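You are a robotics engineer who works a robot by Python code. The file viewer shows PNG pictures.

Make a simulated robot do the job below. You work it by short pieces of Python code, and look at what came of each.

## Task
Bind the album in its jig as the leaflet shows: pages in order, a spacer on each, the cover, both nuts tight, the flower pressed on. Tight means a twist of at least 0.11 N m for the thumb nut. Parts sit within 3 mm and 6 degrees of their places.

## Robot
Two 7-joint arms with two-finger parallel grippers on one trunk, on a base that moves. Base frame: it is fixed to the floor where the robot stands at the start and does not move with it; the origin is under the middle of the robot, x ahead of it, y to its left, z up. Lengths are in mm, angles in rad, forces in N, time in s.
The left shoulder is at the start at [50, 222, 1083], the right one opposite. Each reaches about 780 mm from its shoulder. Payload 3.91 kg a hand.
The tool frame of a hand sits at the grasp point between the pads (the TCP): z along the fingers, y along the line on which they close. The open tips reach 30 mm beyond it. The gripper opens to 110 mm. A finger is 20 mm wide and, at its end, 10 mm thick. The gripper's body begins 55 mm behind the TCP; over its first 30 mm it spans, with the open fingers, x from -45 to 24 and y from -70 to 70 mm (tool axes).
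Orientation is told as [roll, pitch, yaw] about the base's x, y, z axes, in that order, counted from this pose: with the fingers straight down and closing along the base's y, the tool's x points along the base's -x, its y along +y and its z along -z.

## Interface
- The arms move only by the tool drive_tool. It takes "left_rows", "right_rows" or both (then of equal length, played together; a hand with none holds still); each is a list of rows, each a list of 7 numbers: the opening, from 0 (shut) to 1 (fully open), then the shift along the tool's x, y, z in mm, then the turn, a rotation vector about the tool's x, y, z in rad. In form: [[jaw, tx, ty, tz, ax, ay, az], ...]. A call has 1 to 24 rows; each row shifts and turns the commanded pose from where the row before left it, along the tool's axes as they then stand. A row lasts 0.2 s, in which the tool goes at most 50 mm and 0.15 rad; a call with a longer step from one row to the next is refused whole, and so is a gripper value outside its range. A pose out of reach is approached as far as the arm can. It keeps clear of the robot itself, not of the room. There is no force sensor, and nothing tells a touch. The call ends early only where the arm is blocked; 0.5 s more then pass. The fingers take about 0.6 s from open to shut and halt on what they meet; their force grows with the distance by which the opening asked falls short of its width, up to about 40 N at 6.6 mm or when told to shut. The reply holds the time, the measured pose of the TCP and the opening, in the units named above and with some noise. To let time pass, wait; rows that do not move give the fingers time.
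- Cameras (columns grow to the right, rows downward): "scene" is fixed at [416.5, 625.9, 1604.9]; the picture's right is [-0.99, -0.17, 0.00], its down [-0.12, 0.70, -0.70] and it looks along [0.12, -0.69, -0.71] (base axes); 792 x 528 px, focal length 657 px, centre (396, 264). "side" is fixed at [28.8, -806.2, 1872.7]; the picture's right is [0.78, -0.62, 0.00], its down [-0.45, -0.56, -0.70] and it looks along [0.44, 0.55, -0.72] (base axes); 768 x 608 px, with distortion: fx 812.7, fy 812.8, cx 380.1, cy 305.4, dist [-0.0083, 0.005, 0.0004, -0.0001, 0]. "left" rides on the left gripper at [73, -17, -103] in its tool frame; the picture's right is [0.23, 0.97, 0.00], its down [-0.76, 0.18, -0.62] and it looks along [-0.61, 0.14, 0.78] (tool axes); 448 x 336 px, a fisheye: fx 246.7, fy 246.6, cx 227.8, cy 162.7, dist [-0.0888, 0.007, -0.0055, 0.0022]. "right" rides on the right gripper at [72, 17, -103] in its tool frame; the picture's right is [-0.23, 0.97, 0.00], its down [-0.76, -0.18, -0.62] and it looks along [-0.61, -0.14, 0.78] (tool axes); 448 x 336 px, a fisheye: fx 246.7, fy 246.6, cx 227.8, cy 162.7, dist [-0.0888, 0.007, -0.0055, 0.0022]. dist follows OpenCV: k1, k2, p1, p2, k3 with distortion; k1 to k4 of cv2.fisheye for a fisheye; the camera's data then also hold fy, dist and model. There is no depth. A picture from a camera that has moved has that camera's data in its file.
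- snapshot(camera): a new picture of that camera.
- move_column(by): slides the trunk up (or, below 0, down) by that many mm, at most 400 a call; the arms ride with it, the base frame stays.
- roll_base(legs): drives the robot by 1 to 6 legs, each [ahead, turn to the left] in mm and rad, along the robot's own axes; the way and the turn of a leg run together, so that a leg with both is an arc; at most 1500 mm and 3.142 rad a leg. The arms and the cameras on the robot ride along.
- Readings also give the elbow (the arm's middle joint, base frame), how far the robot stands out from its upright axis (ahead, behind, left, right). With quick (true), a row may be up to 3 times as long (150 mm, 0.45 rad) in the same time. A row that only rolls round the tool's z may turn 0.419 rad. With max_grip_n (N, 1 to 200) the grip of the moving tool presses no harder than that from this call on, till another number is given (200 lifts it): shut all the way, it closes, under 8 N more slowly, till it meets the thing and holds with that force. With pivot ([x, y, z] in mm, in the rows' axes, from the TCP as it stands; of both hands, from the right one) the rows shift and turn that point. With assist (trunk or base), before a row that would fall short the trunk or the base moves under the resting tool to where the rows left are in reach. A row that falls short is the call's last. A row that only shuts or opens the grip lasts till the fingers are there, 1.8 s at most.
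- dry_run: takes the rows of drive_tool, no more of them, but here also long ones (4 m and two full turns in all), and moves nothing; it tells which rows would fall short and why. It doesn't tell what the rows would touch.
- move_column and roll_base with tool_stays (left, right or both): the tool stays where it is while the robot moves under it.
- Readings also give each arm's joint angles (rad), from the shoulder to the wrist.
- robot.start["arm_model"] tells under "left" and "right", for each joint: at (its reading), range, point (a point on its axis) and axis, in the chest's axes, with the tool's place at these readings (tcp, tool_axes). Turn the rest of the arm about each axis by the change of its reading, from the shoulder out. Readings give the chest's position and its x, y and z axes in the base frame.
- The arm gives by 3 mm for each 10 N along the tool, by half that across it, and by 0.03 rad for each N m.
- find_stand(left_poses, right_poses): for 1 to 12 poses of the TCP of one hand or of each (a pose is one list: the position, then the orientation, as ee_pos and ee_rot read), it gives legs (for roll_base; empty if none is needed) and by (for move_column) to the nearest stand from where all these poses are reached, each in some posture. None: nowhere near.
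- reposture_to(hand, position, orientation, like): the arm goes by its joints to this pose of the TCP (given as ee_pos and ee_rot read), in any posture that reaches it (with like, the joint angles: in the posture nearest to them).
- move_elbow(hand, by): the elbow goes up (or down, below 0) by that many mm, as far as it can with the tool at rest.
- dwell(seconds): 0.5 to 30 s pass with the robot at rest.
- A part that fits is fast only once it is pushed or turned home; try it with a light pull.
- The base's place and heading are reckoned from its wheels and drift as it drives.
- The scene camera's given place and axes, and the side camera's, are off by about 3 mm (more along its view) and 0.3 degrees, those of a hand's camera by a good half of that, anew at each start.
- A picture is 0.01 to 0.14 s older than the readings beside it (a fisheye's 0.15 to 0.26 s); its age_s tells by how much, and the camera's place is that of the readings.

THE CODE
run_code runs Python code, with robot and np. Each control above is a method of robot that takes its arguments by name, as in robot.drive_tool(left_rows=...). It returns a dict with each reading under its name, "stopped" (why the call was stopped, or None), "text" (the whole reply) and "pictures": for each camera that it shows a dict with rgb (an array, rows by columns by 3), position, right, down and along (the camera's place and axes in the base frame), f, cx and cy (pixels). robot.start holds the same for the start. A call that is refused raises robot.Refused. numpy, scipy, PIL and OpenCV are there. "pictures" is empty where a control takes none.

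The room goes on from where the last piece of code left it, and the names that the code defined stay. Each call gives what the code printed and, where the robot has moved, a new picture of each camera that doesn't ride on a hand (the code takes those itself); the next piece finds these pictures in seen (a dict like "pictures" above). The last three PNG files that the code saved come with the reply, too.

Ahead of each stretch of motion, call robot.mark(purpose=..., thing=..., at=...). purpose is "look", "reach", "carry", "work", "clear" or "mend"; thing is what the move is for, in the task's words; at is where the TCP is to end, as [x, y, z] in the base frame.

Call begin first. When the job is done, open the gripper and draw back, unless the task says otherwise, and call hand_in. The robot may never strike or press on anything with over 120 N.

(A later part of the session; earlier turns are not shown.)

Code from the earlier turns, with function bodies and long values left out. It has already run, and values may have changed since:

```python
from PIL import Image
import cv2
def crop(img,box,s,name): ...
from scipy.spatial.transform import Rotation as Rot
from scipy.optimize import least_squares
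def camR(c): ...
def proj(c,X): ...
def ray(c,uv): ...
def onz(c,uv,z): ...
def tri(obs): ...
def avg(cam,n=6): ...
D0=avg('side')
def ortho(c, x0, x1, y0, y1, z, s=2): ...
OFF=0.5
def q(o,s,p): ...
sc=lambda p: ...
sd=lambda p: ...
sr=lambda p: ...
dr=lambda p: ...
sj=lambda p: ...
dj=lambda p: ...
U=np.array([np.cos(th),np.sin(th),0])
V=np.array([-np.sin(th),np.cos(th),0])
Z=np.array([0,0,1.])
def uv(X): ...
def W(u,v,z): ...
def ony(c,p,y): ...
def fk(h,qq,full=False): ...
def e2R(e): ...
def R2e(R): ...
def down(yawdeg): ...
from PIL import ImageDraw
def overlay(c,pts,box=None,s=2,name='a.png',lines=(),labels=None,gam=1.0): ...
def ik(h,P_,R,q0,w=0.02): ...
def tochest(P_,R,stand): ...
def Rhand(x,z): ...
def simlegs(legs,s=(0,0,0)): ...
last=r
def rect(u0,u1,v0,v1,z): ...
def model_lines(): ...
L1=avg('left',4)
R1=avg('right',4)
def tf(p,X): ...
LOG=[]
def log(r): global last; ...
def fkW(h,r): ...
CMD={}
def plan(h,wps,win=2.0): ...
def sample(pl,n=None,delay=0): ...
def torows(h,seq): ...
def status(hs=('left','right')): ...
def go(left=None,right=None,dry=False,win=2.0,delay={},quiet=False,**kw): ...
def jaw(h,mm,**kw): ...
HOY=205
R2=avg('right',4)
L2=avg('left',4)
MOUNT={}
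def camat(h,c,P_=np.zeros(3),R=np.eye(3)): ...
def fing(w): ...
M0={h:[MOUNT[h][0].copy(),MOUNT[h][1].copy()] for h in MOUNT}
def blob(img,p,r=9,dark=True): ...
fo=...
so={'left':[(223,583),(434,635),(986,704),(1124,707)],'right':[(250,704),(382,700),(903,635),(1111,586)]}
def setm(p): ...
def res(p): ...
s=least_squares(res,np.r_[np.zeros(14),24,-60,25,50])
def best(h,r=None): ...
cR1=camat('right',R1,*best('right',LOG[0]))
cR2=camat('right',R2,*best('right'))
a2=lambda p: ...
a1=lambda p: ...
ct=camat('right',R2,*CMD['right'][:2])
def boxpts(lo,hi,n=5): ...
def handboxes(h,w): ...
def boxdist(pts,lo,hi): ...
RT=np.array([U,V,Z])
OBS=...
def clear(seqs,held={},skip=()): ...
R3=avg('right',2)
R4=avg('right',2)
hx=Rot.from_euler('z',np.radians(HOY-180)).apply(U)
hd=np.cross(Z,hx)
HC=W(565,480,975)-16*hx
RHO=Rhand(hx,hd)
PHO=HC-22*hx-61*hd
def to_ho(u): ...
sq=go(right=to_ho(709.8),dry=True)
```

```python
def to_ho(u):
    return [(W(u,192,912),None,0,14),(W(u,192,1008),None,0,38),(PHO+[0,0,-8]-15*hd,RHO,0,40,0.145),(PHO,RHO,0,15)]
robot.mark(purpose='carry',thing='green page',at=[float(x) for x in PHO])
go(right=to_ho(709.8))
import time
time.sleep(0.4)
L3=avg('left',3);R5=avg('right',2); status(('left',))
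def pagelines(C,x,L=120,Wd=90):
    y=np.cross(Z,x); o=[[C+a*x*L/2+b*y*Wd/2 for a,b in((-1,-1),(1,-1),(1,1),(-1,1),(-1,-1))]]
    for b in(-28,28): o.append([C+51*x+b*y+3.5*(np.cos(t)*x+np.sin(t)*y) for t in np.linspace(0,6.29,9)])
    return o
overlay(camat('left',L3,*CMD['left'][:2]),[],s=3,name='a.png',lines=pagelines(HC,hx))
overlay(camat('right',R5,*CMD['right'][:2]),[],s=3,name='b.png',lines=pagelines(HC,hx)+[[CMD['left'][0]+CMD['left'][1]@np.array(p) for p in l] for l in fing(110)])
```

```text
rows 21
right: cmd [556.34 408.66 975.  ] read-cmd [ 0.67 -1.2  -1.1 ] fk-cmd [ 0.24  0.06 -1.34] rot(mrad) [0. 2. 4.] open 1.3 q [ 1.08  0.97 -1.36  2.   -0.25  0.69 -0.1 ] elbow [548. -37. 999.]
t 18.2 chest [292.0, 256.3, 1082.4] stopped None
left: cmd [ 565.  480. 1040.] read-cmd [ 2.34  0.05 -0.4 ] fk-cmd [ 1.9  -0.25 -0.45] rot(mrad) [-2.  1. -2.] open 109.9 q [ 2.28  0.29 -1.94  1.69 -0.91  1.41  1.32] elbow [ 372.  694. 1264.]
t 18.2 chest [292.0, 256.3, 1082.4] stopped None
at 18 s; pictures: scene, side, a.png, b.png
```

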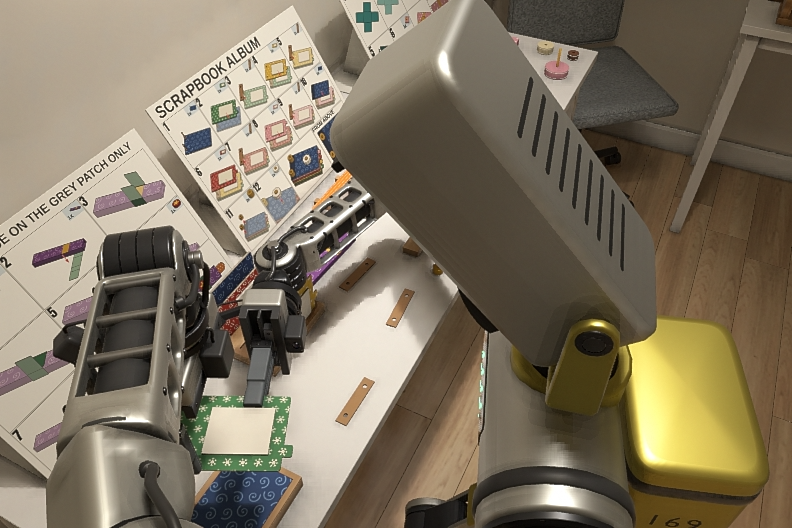

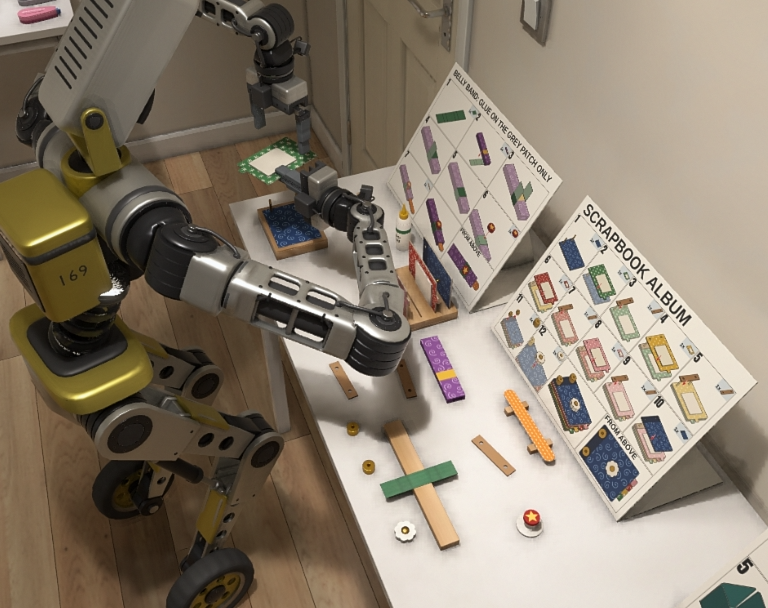

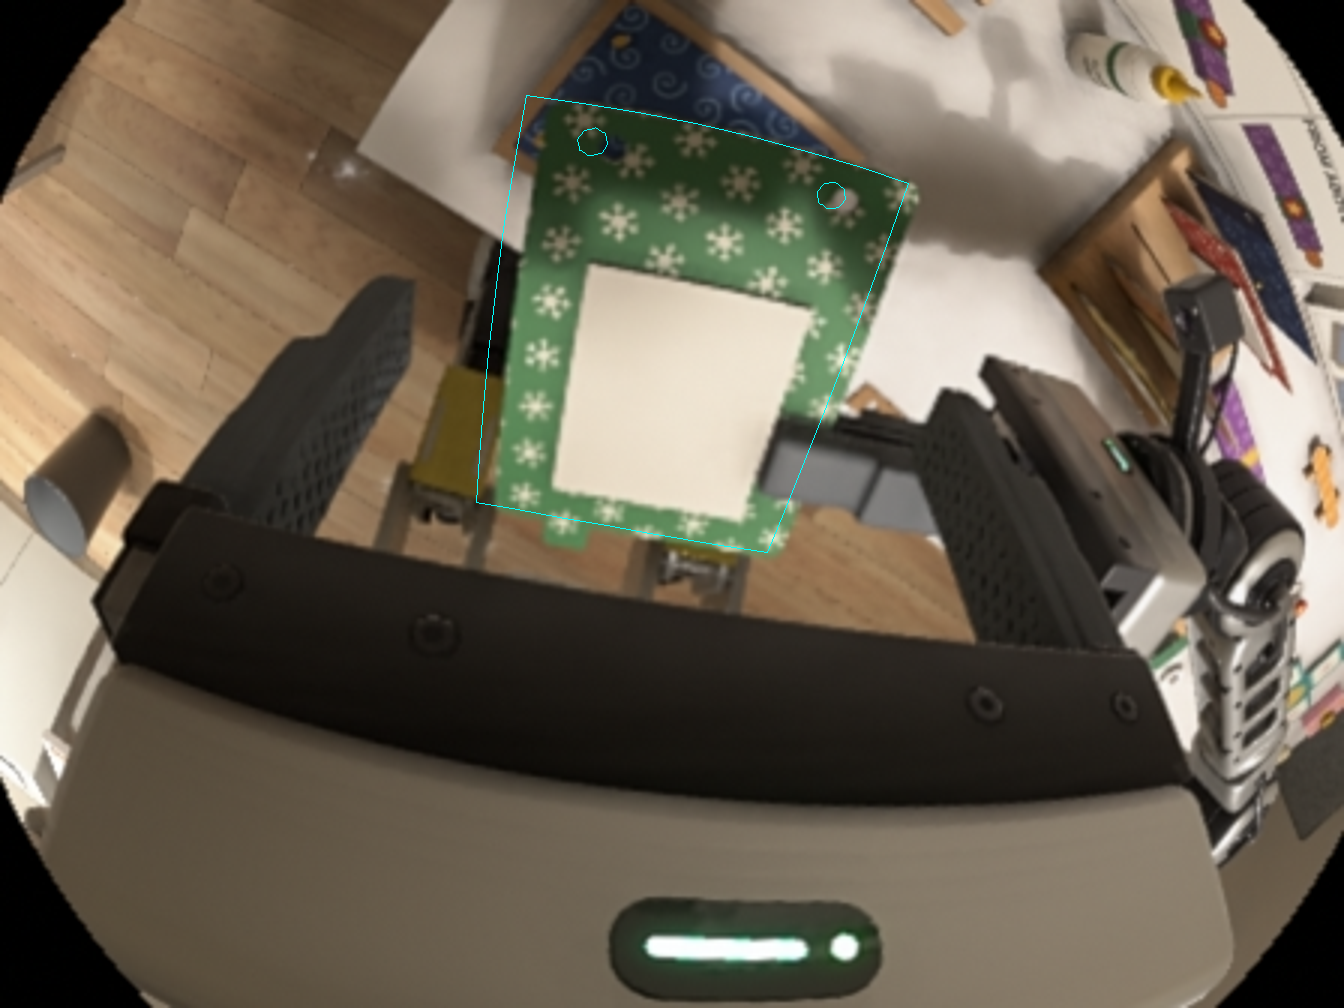

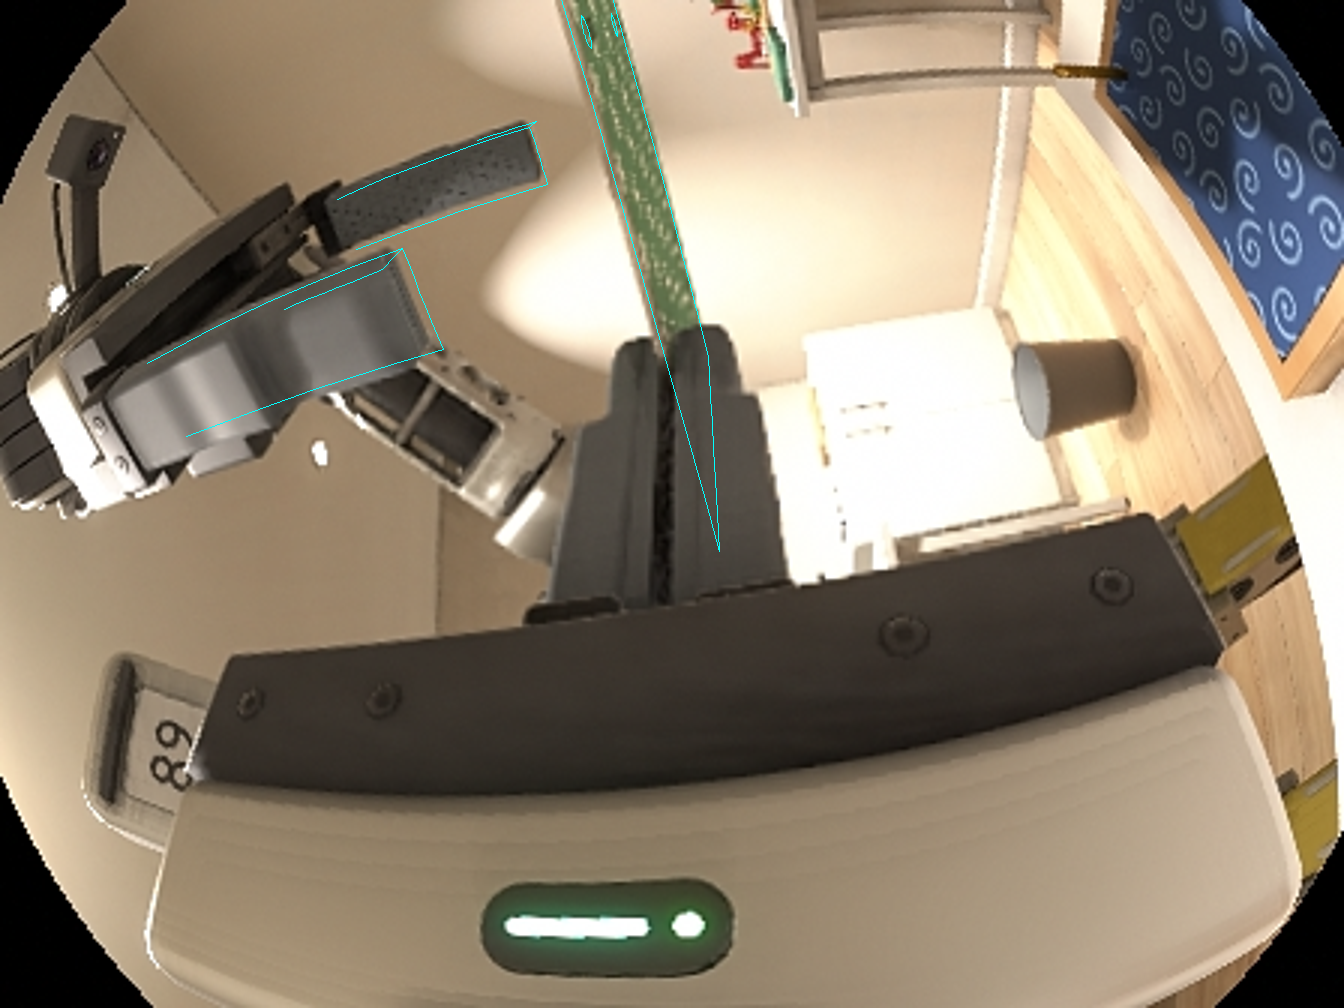

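```python
def tview(h,c,z,x0=-75,x1=70,y0=-65,y1=65,s=8,gam=1.0,name=None,grid=True,marks=()):
    # picture up = tool +x, right = tool +y
    ct=camat(h,c); xs=x1-(np.arange(int((x1-x0)*s))+.5)/s; ys=y0+(np.arange(int((y1-y0)*s))+.5)/s
    X,Y=np.meshgrid(xs,ys,indexing='ij'); p=proj(ct,np.stack([X,Y,np.full_like(X,z)],-1)).astype(np.float32)
    a=cv2.remap(c['rgb'],p[...,0]-OFF,p[...,1]-OFF,cv2.INTER_CUBIC); a=(255*(a/255.)**gam).astype(np.uint8)
    if name:
        im=Image.fromarray(a); d=ImageDraw.Draw(im)
        if grid:
            for x in range(int(np.ceil(x0/10))*10,int(x1)+1,10):
                d.text((2,(x1-x)*s-5),str(x),fill=(255,0,0))
                for y in range(int(np.ceil(y0/10))*10,int(y1)+1,10):
                    u_,v_=(y-y0)*s,(x1-x)*s; d.line([u_-3,v_,u_+3,v_],fill=(255,0,0)); d.line([u_,v_-3,u_,v_+3],fill=(255,0,0))
            for y in range(int(np.ceil(y0/10))*10,int(y1)+1,10): d.text(((y-y0)*s-5,2),str(y),fill=(255,0,0))
        for x,y,r in marks:
            u_,v_=(y-y0)*s,(x1-x)*s; d.ellipse([u_-r*s,v_-r*s,u_+r*s,v_+r*s],outline=(0,255,255))
        im.save(name)
    return a
tview('left',L3,65.0,-95,60,-60,65,8,.6,'a.png')
overlay(camat('right',R5,*CMD['right'][:2]),[],(100,20,260,140),8,'b.png',lines=pagelines(HC,hx)+[[CMD['left'][0]+CMD['left'][1]@np.array(p) for p in l] for l in fing(110)])
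```

```text
at 18 s; pictures: a.png, b.png
```

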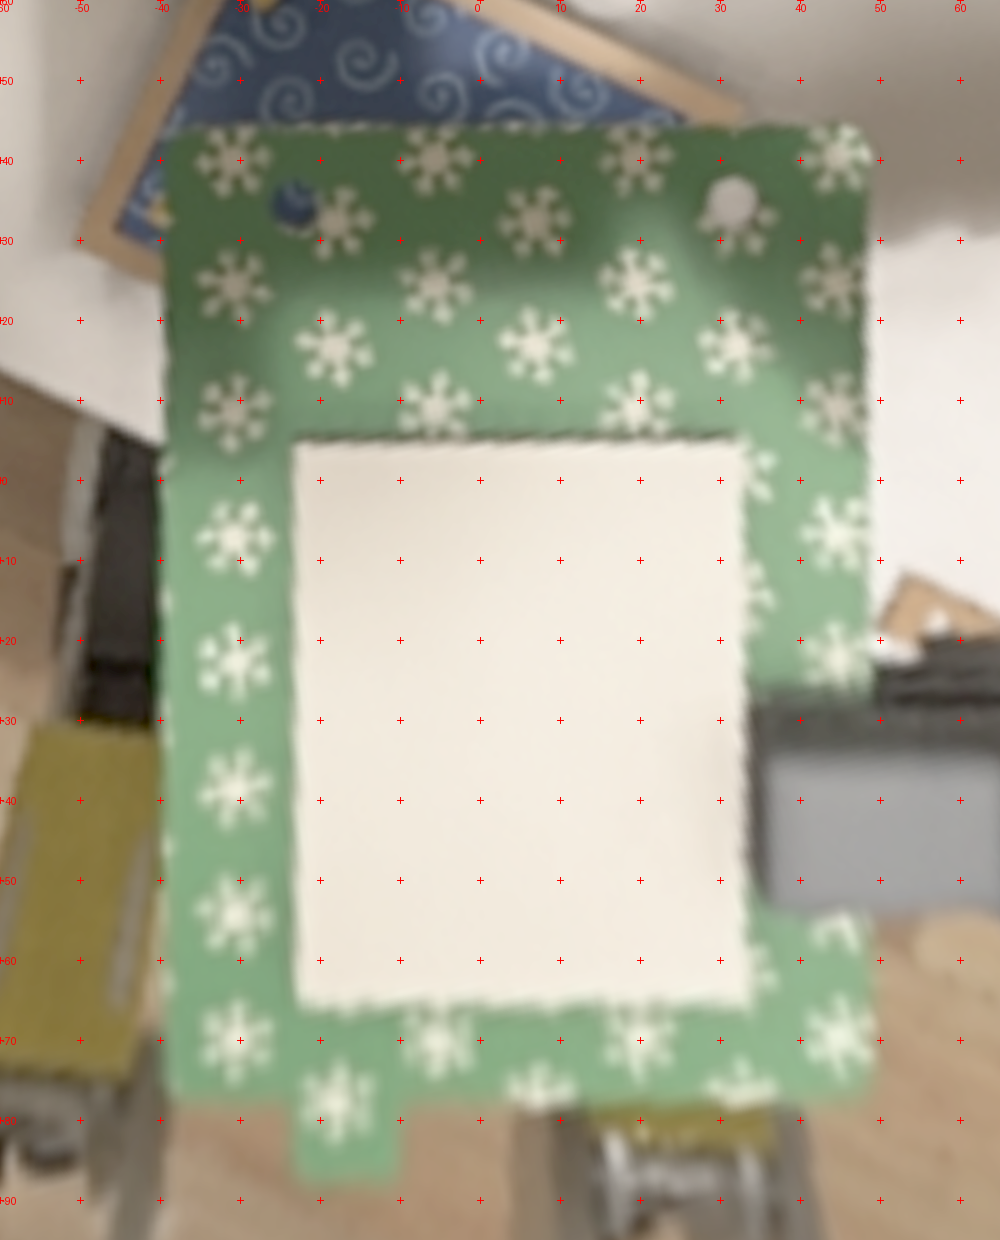

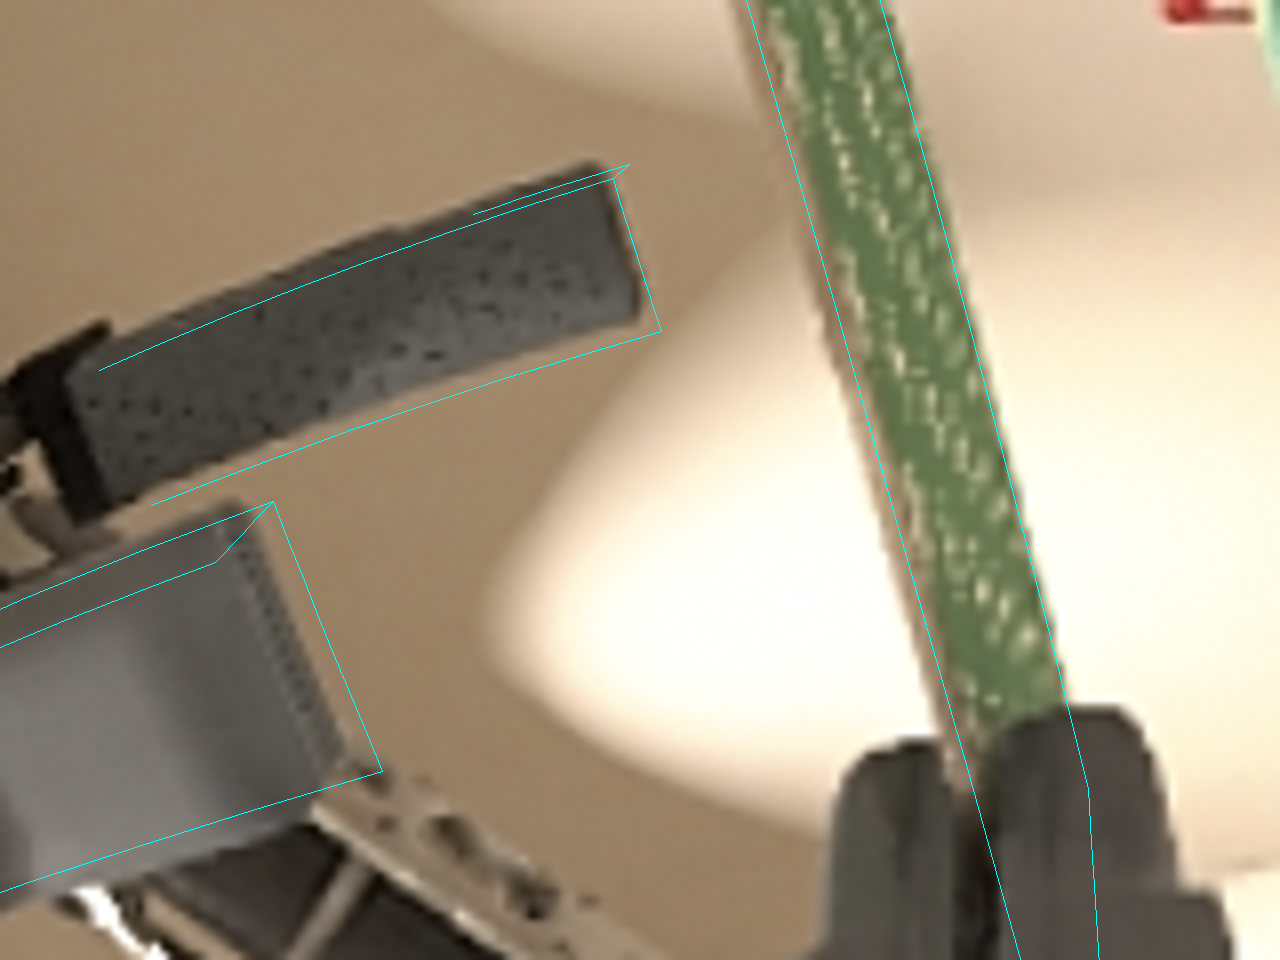

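```python
def rel(h,d): return CMD[h][0]+CMD[h][1]@np.array(d,float)
tg=rel('left',(0,4.5,40.3)); PLG=tg.copy()
robot.mark(purpose='reach',thing='green page',at=[float(x) for x in tg])
go(left=[(rel('left',(0,4.5,20)),None,104,16),(tg,None,100,12)])
def look(h,n=3,wait=0.3):
    time.sleep(wait); c=avg(h,n); c['cmd']=tuple(CMD[h]); c['h']=h; c['read']=LOG[-1]; return c
R6=look('right');L4=avg('left',3)
tview('left',L4,25.2,-80,60,-65,65,7,.6,'a.png')
overlay(camat('right',R6,*CMD['right'][:2]),[],(130,10,290,140),8,'b.png',lines=[[CMD['left'][0]+CMD['left'][1]@np.array(p) for p in l] for l in fing(100)])
```

```text
rows 5
left: cmd [566.9  475.92 999.7 ] read-cmd [1.33 0.85 1.1 ] fk-cmd [ 1.49 -0.21 -1.1 ] rot(mrad) [ 0.  2. -0.] open 99.5 q [ 2.22  0.28 -1.98  1.74 -0.97  1.31  1.36] elbow [ 388.  695. 1253.]
t 19.8 chest [292.0, 256.3, 1082.4] stopped None
at 20 s; pictures: scene, side, a.png, b.png
```

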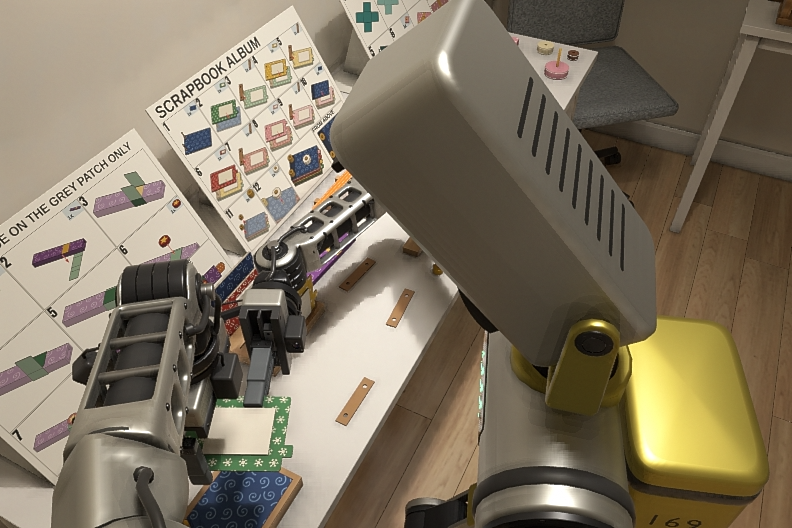

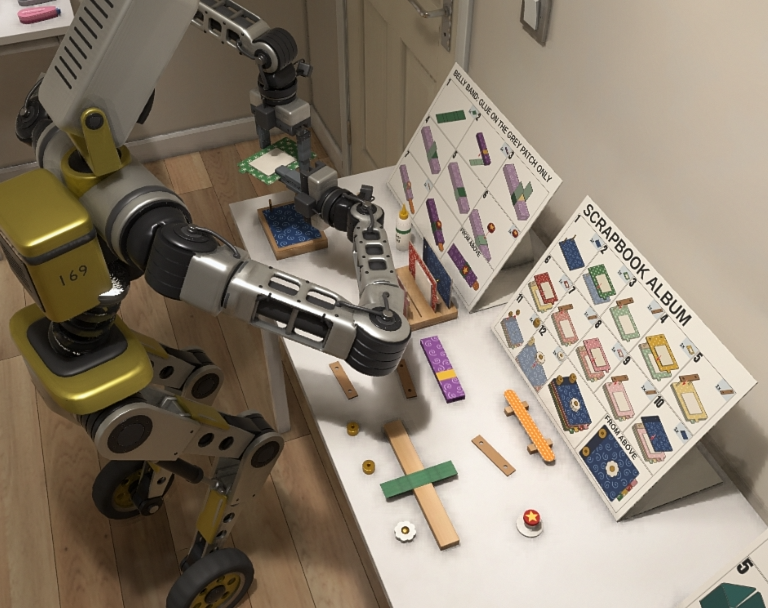

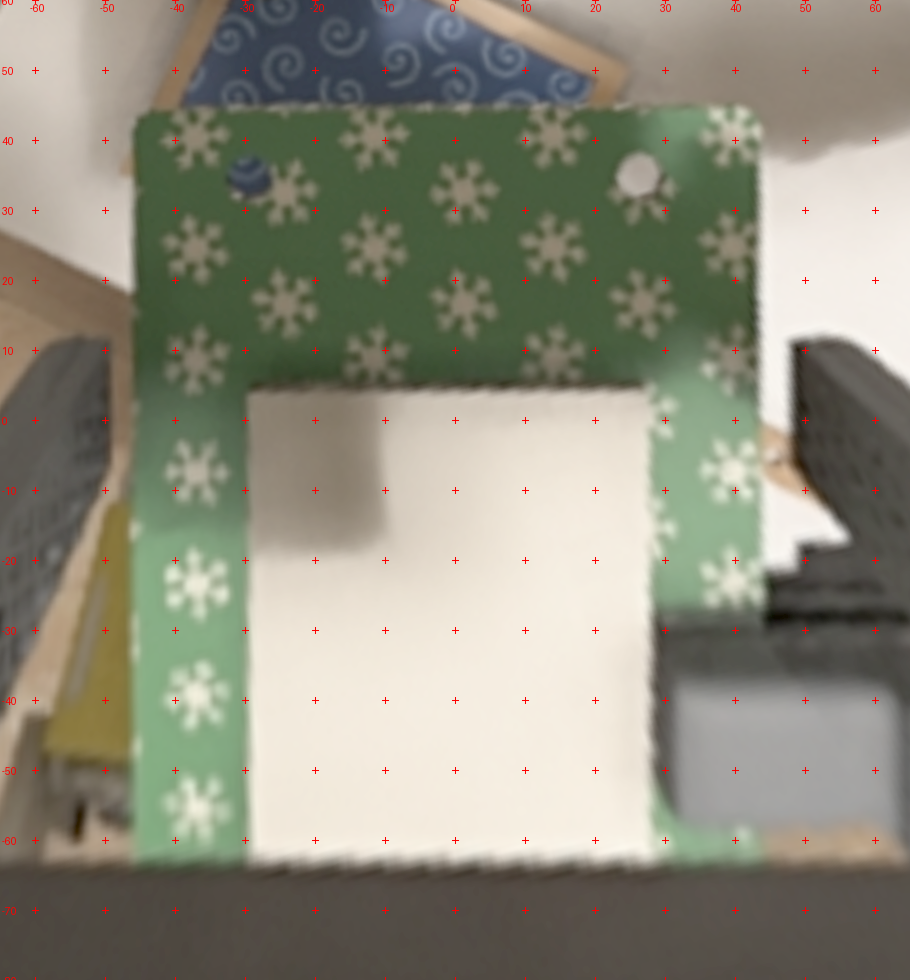

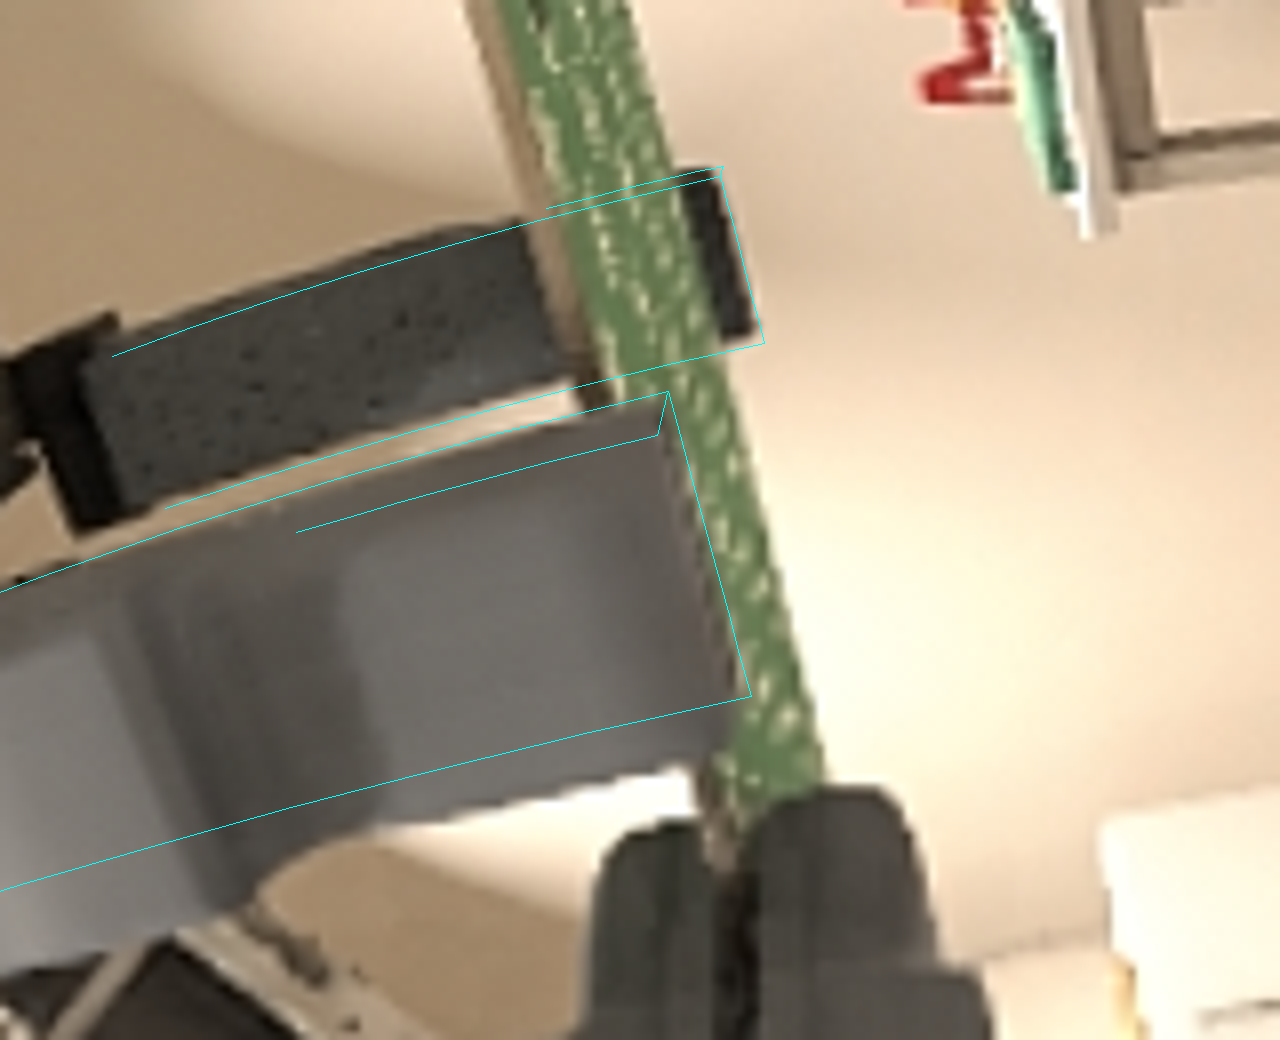

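```python
robot.mark(purpose='work',thing='green page',at=[float(x) for x in PLG])
jaw('left',0,max_grip_n=14)
L5=look('left')
tview('left',L5,25.2,-65,60,-65,65,7,.6,'a.png')
cL3=camat('left',L3,W(565,480,1040),CMD['left'][1]); cL5=camat('left',L5,*CMD['left'][:2]); cR5=camat('right',R6,*CMD['right'][:2])
overlay(cL3,[],(150,0,310,100),8,'b.png',gam=.6)
overlay(cR5,[],(330,0,448,140),8,'c.png',gam=.7)
```

```text
left: cmd [566.9  475.92 999.7 ] read-cmd [ 0.58  2.29 -0.9 ] fk-cmd [ 1.33  0.91 -0.96] rot(mrad) [-2.  1.  1.] open 89.4 q [ 2.22  0.28 -1.98  1.74 -0.97  1.31  1.37] elbow [ 386.  694. 1251.]
t 21.3 chest [292.0, 256.4, 1082.4] stopped None
at 21 s; pictures: scene, side, a.png, b.png, c.png
```

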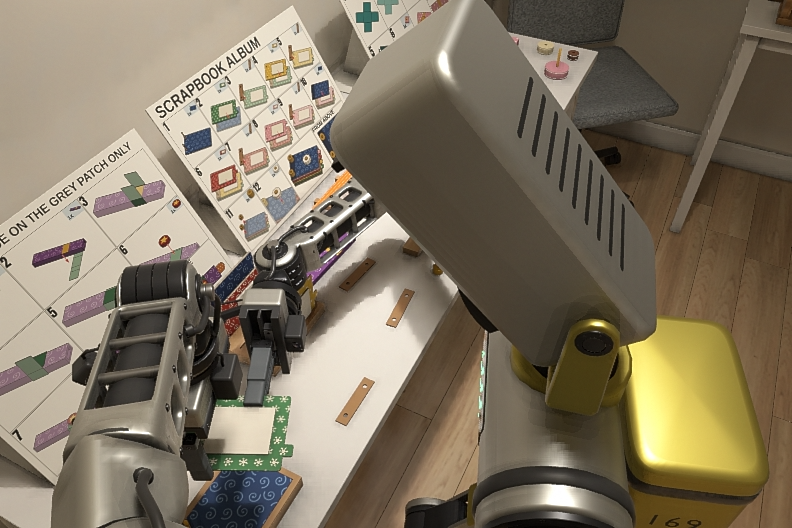

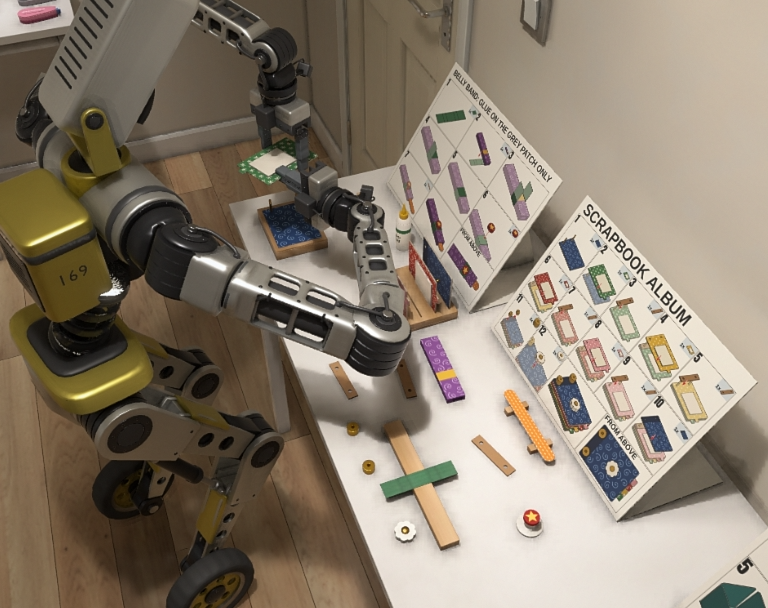

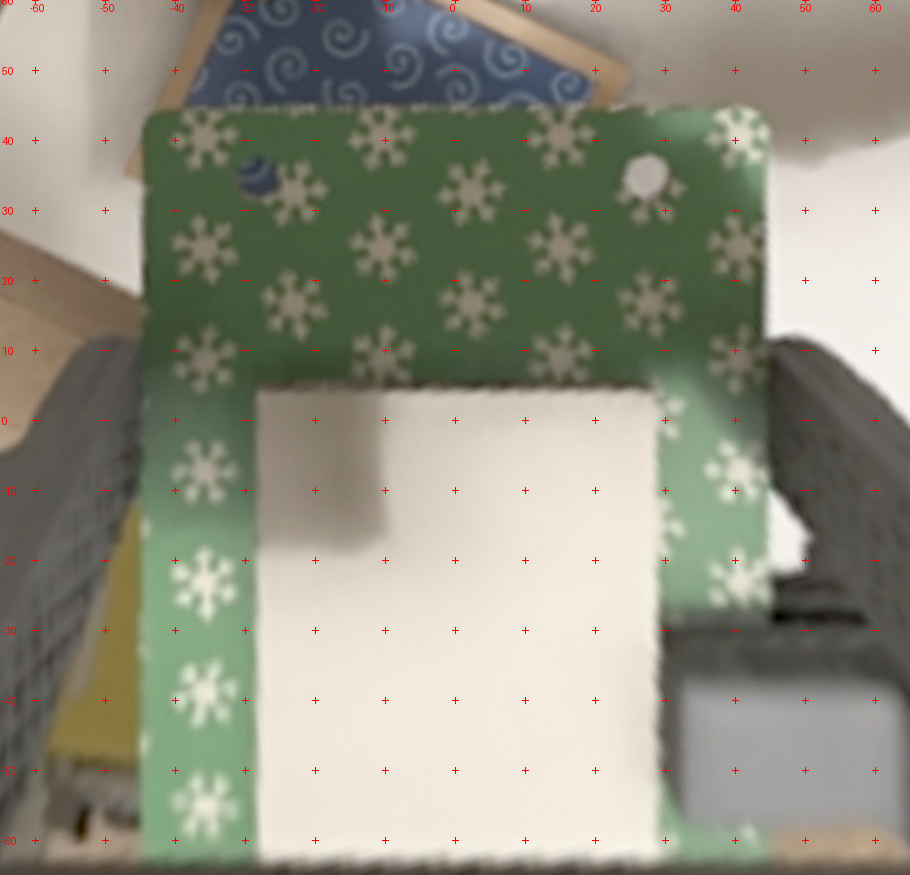

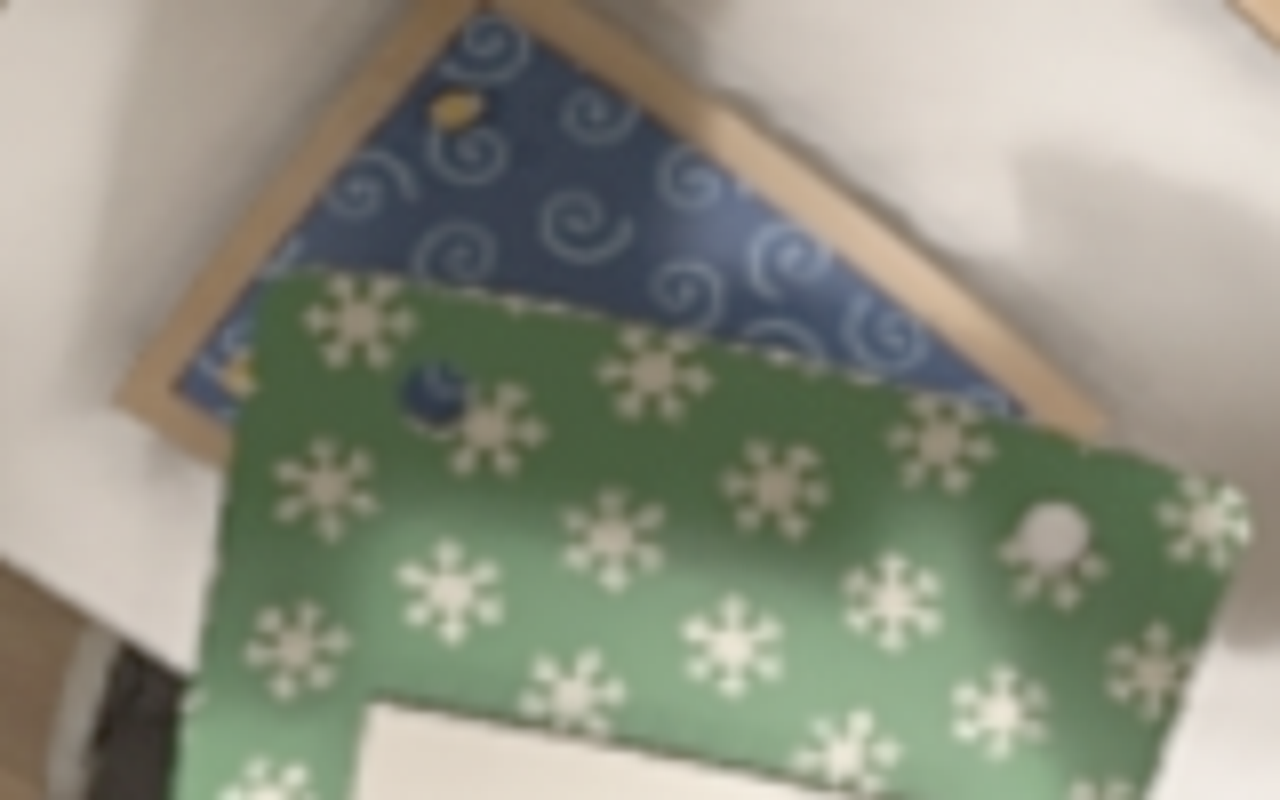

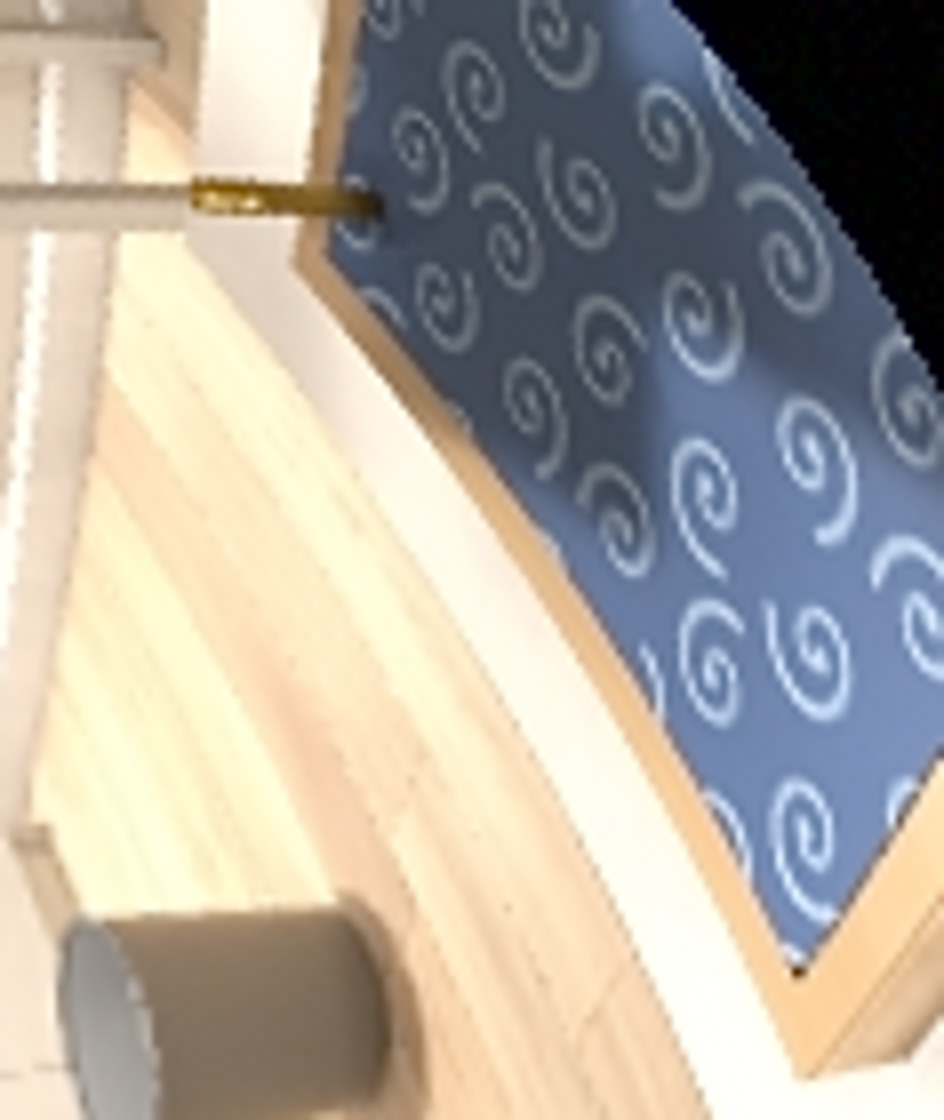

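```python
b3=lambda p:q((150,0),8,p); c5=lambda p:q((330,0),8,p)
for n,a,b in [('near tip',(236,375),(194,197)),('bc FL',(170,388),(325,254)),('jig FL',(113,400),(293,262))]:
    X,e=tri([(cL3,b3(a)),(cR5,c5(b))]);print(n,uv(X),e)
print('far tip',uv(onz(cL3,b3((452,112)),835)),'near tip',uv(onz(cL3,b3((236,375)),835)),uv(onz(cR5,c5((194,197)),835)),'base',uv(onz(cR5,c5((377,205)),802)))
print('bc corners',uv(onz(cL3,b3((170,388)),803)),uv(onz(cL3,b3((487,5)),803)),uv(onz(cR5,c5((325,254)),803)),uv(onz(cR5,c5((797,975)),803)))
SPA=W(515.8,270,782)
Rw=[(None,None,16,10),(PHO-45*hd,RHO,24,30),(W(530,280,930),down(-90),36,40,0.145),(W(515.8,270,860),None,36,30)]
Lw=[(W(568,480,990),down(215),None,30),(W(570,490,885),down(270),None,25)]
sq=go(left=Lw,right=Rw,dry=True,delay={'left':7}); clear(sq,held={'left':((-88,-45,23),(45,45,27))})
```

```text
near tip [541.13 536.37 836.72] [0.05, 0.05]
bc FL [524.87 546.25 806.25] [0.29, 0.34]
jig FL [517.6  553.76 806.36] [0.37, 0.42]
far tip [595.91 535.33 835.  ] near tip [540.61 536.41 835.  ] [539.43 539.07 835.  ] base [538.35 541.4  802.  ]
bc corners [523.52 546.29 803.  ] [612.84 544.32 803.  ] [522.32 550.6  803.  ] [521.09 424.92 803.  ]
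rows 20
every row is in reach
{('left', 'f+', 'right f-'): (22, 0), ('left', 'f+', 'right f+'): (22, 0), ('left', 'wrist', 'right cam'): (27, 12), ('left', 'held', 'posts'): (22, 16), ('left', 'held', 'right f-'): (7, 0), ('left', 'held', 'right f+'): (7, 0), ('right', 'f-', 'left f+'): (22, 0), ('right', 'f-', 'left held'): (1, 0), ('right', 'f+', 'left f+'): (22, 0), ('right', 'f+', 'left held'): (1, 0), ('right', 'cam', 'left wrist'): (27, 12)}
at 21 s; pictures: scene, side
```

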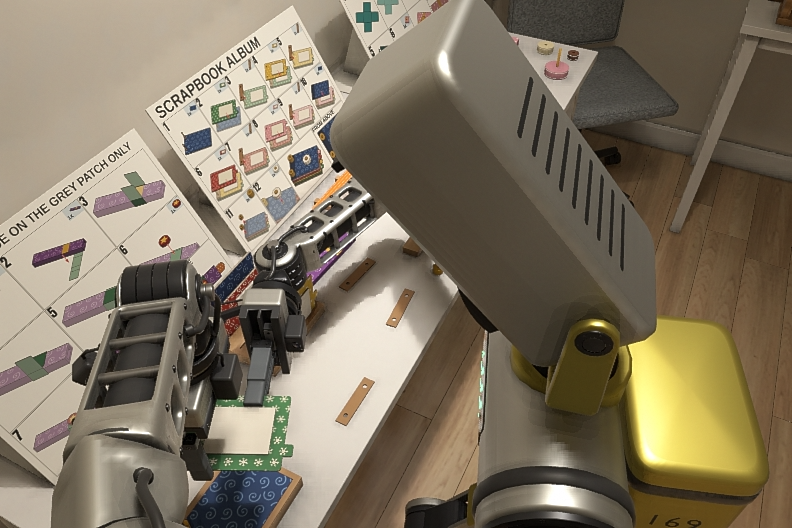

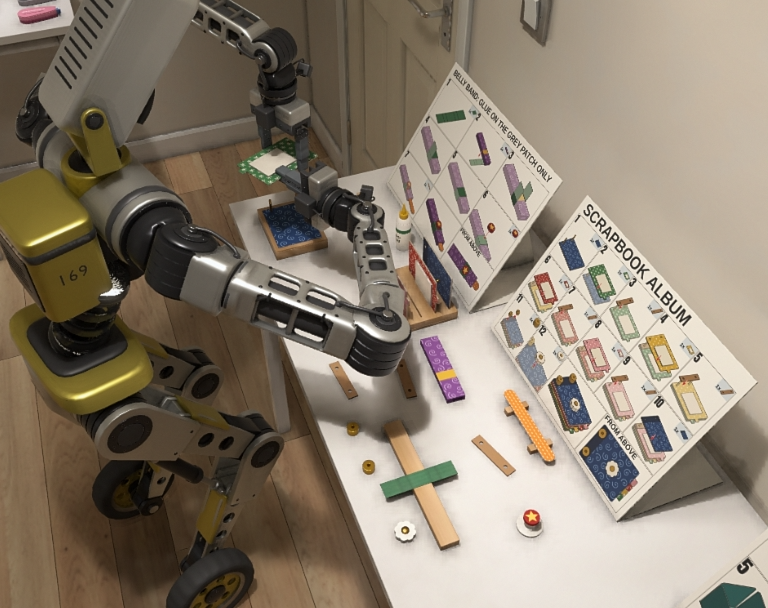

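```python
robot.mark(purpose='clear',thing='green page',at=[float(x) for x in PHO-45*hd])
jaw('right',16)
robot.mark(purpose='carry',thing='green page',at=[float(x) for x in W(568.3,487,880)])
Rw=[(PHO-45*hd,RHO,24,30),(W(530,275,930),down(-90),36,40,0.145),(W(515.8,270,850),None,36,30)]
Lw=[(W(567,480,975),down(222),None,30),(W(568.3,487,880),down(269),None,25)]
go(left=Lw,right=Rw,delay={'left':9})
L6=look('left',4);R7=look('right',3,0)
overlay(camat('left',L6),[],s=3,name='a.png',gam=.8)
tview('left',L6,44,20,80,-50,50,12,.6,'b.png')
tview('right',R7,68,-65,65,-40,40,8,1,'c.png')
```

```text
right: cmd [556.34 408.66 975.  ] read-cmd [-0.48  0.86 -1.4 ] fk-cmd [ 0.74 -0.   -1.99] rot(mrad) [-1.  2. -2.] open 16.1 q [ 1.08  0.97 -1.36  2.   -0.25  0.68 -0.1 ] elbow [ 547.  -37. 1001.]
t 21.9 chest [292.0, 256.3, 1082.4] stopped None
rows 20
left: cmd [568.3 487.  880. ] read-cmd [1.12 0.59 0.7 ] fk-cmd [ 0.32 -0.06 -0.1 ] rot(mrad) [1. 4. 1.] open 89.4 q [ 2.18  0.13 -2.32  1.81 -0.98  0.9   2.45] elbow [ 411.  659. 1238.]
right: cmd [515.8 270.  850. ] read-cmd [-1.28 -0.6   0.4 ] fk-cmd [-2.17 -1.02 -0.84] rot(mrad) [-4.  5. -3.] open 36.3 q [ 1.59  0.88 -1.78  2.43 -1.7   1.44  0.3 ] elbow [ 581.  -10. 1085.]
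t 26.3 chest [290.7, 257.1, 1080.8] stopped None
at 26 s; pictures: scene, side, a.png, b.png, c.png
```

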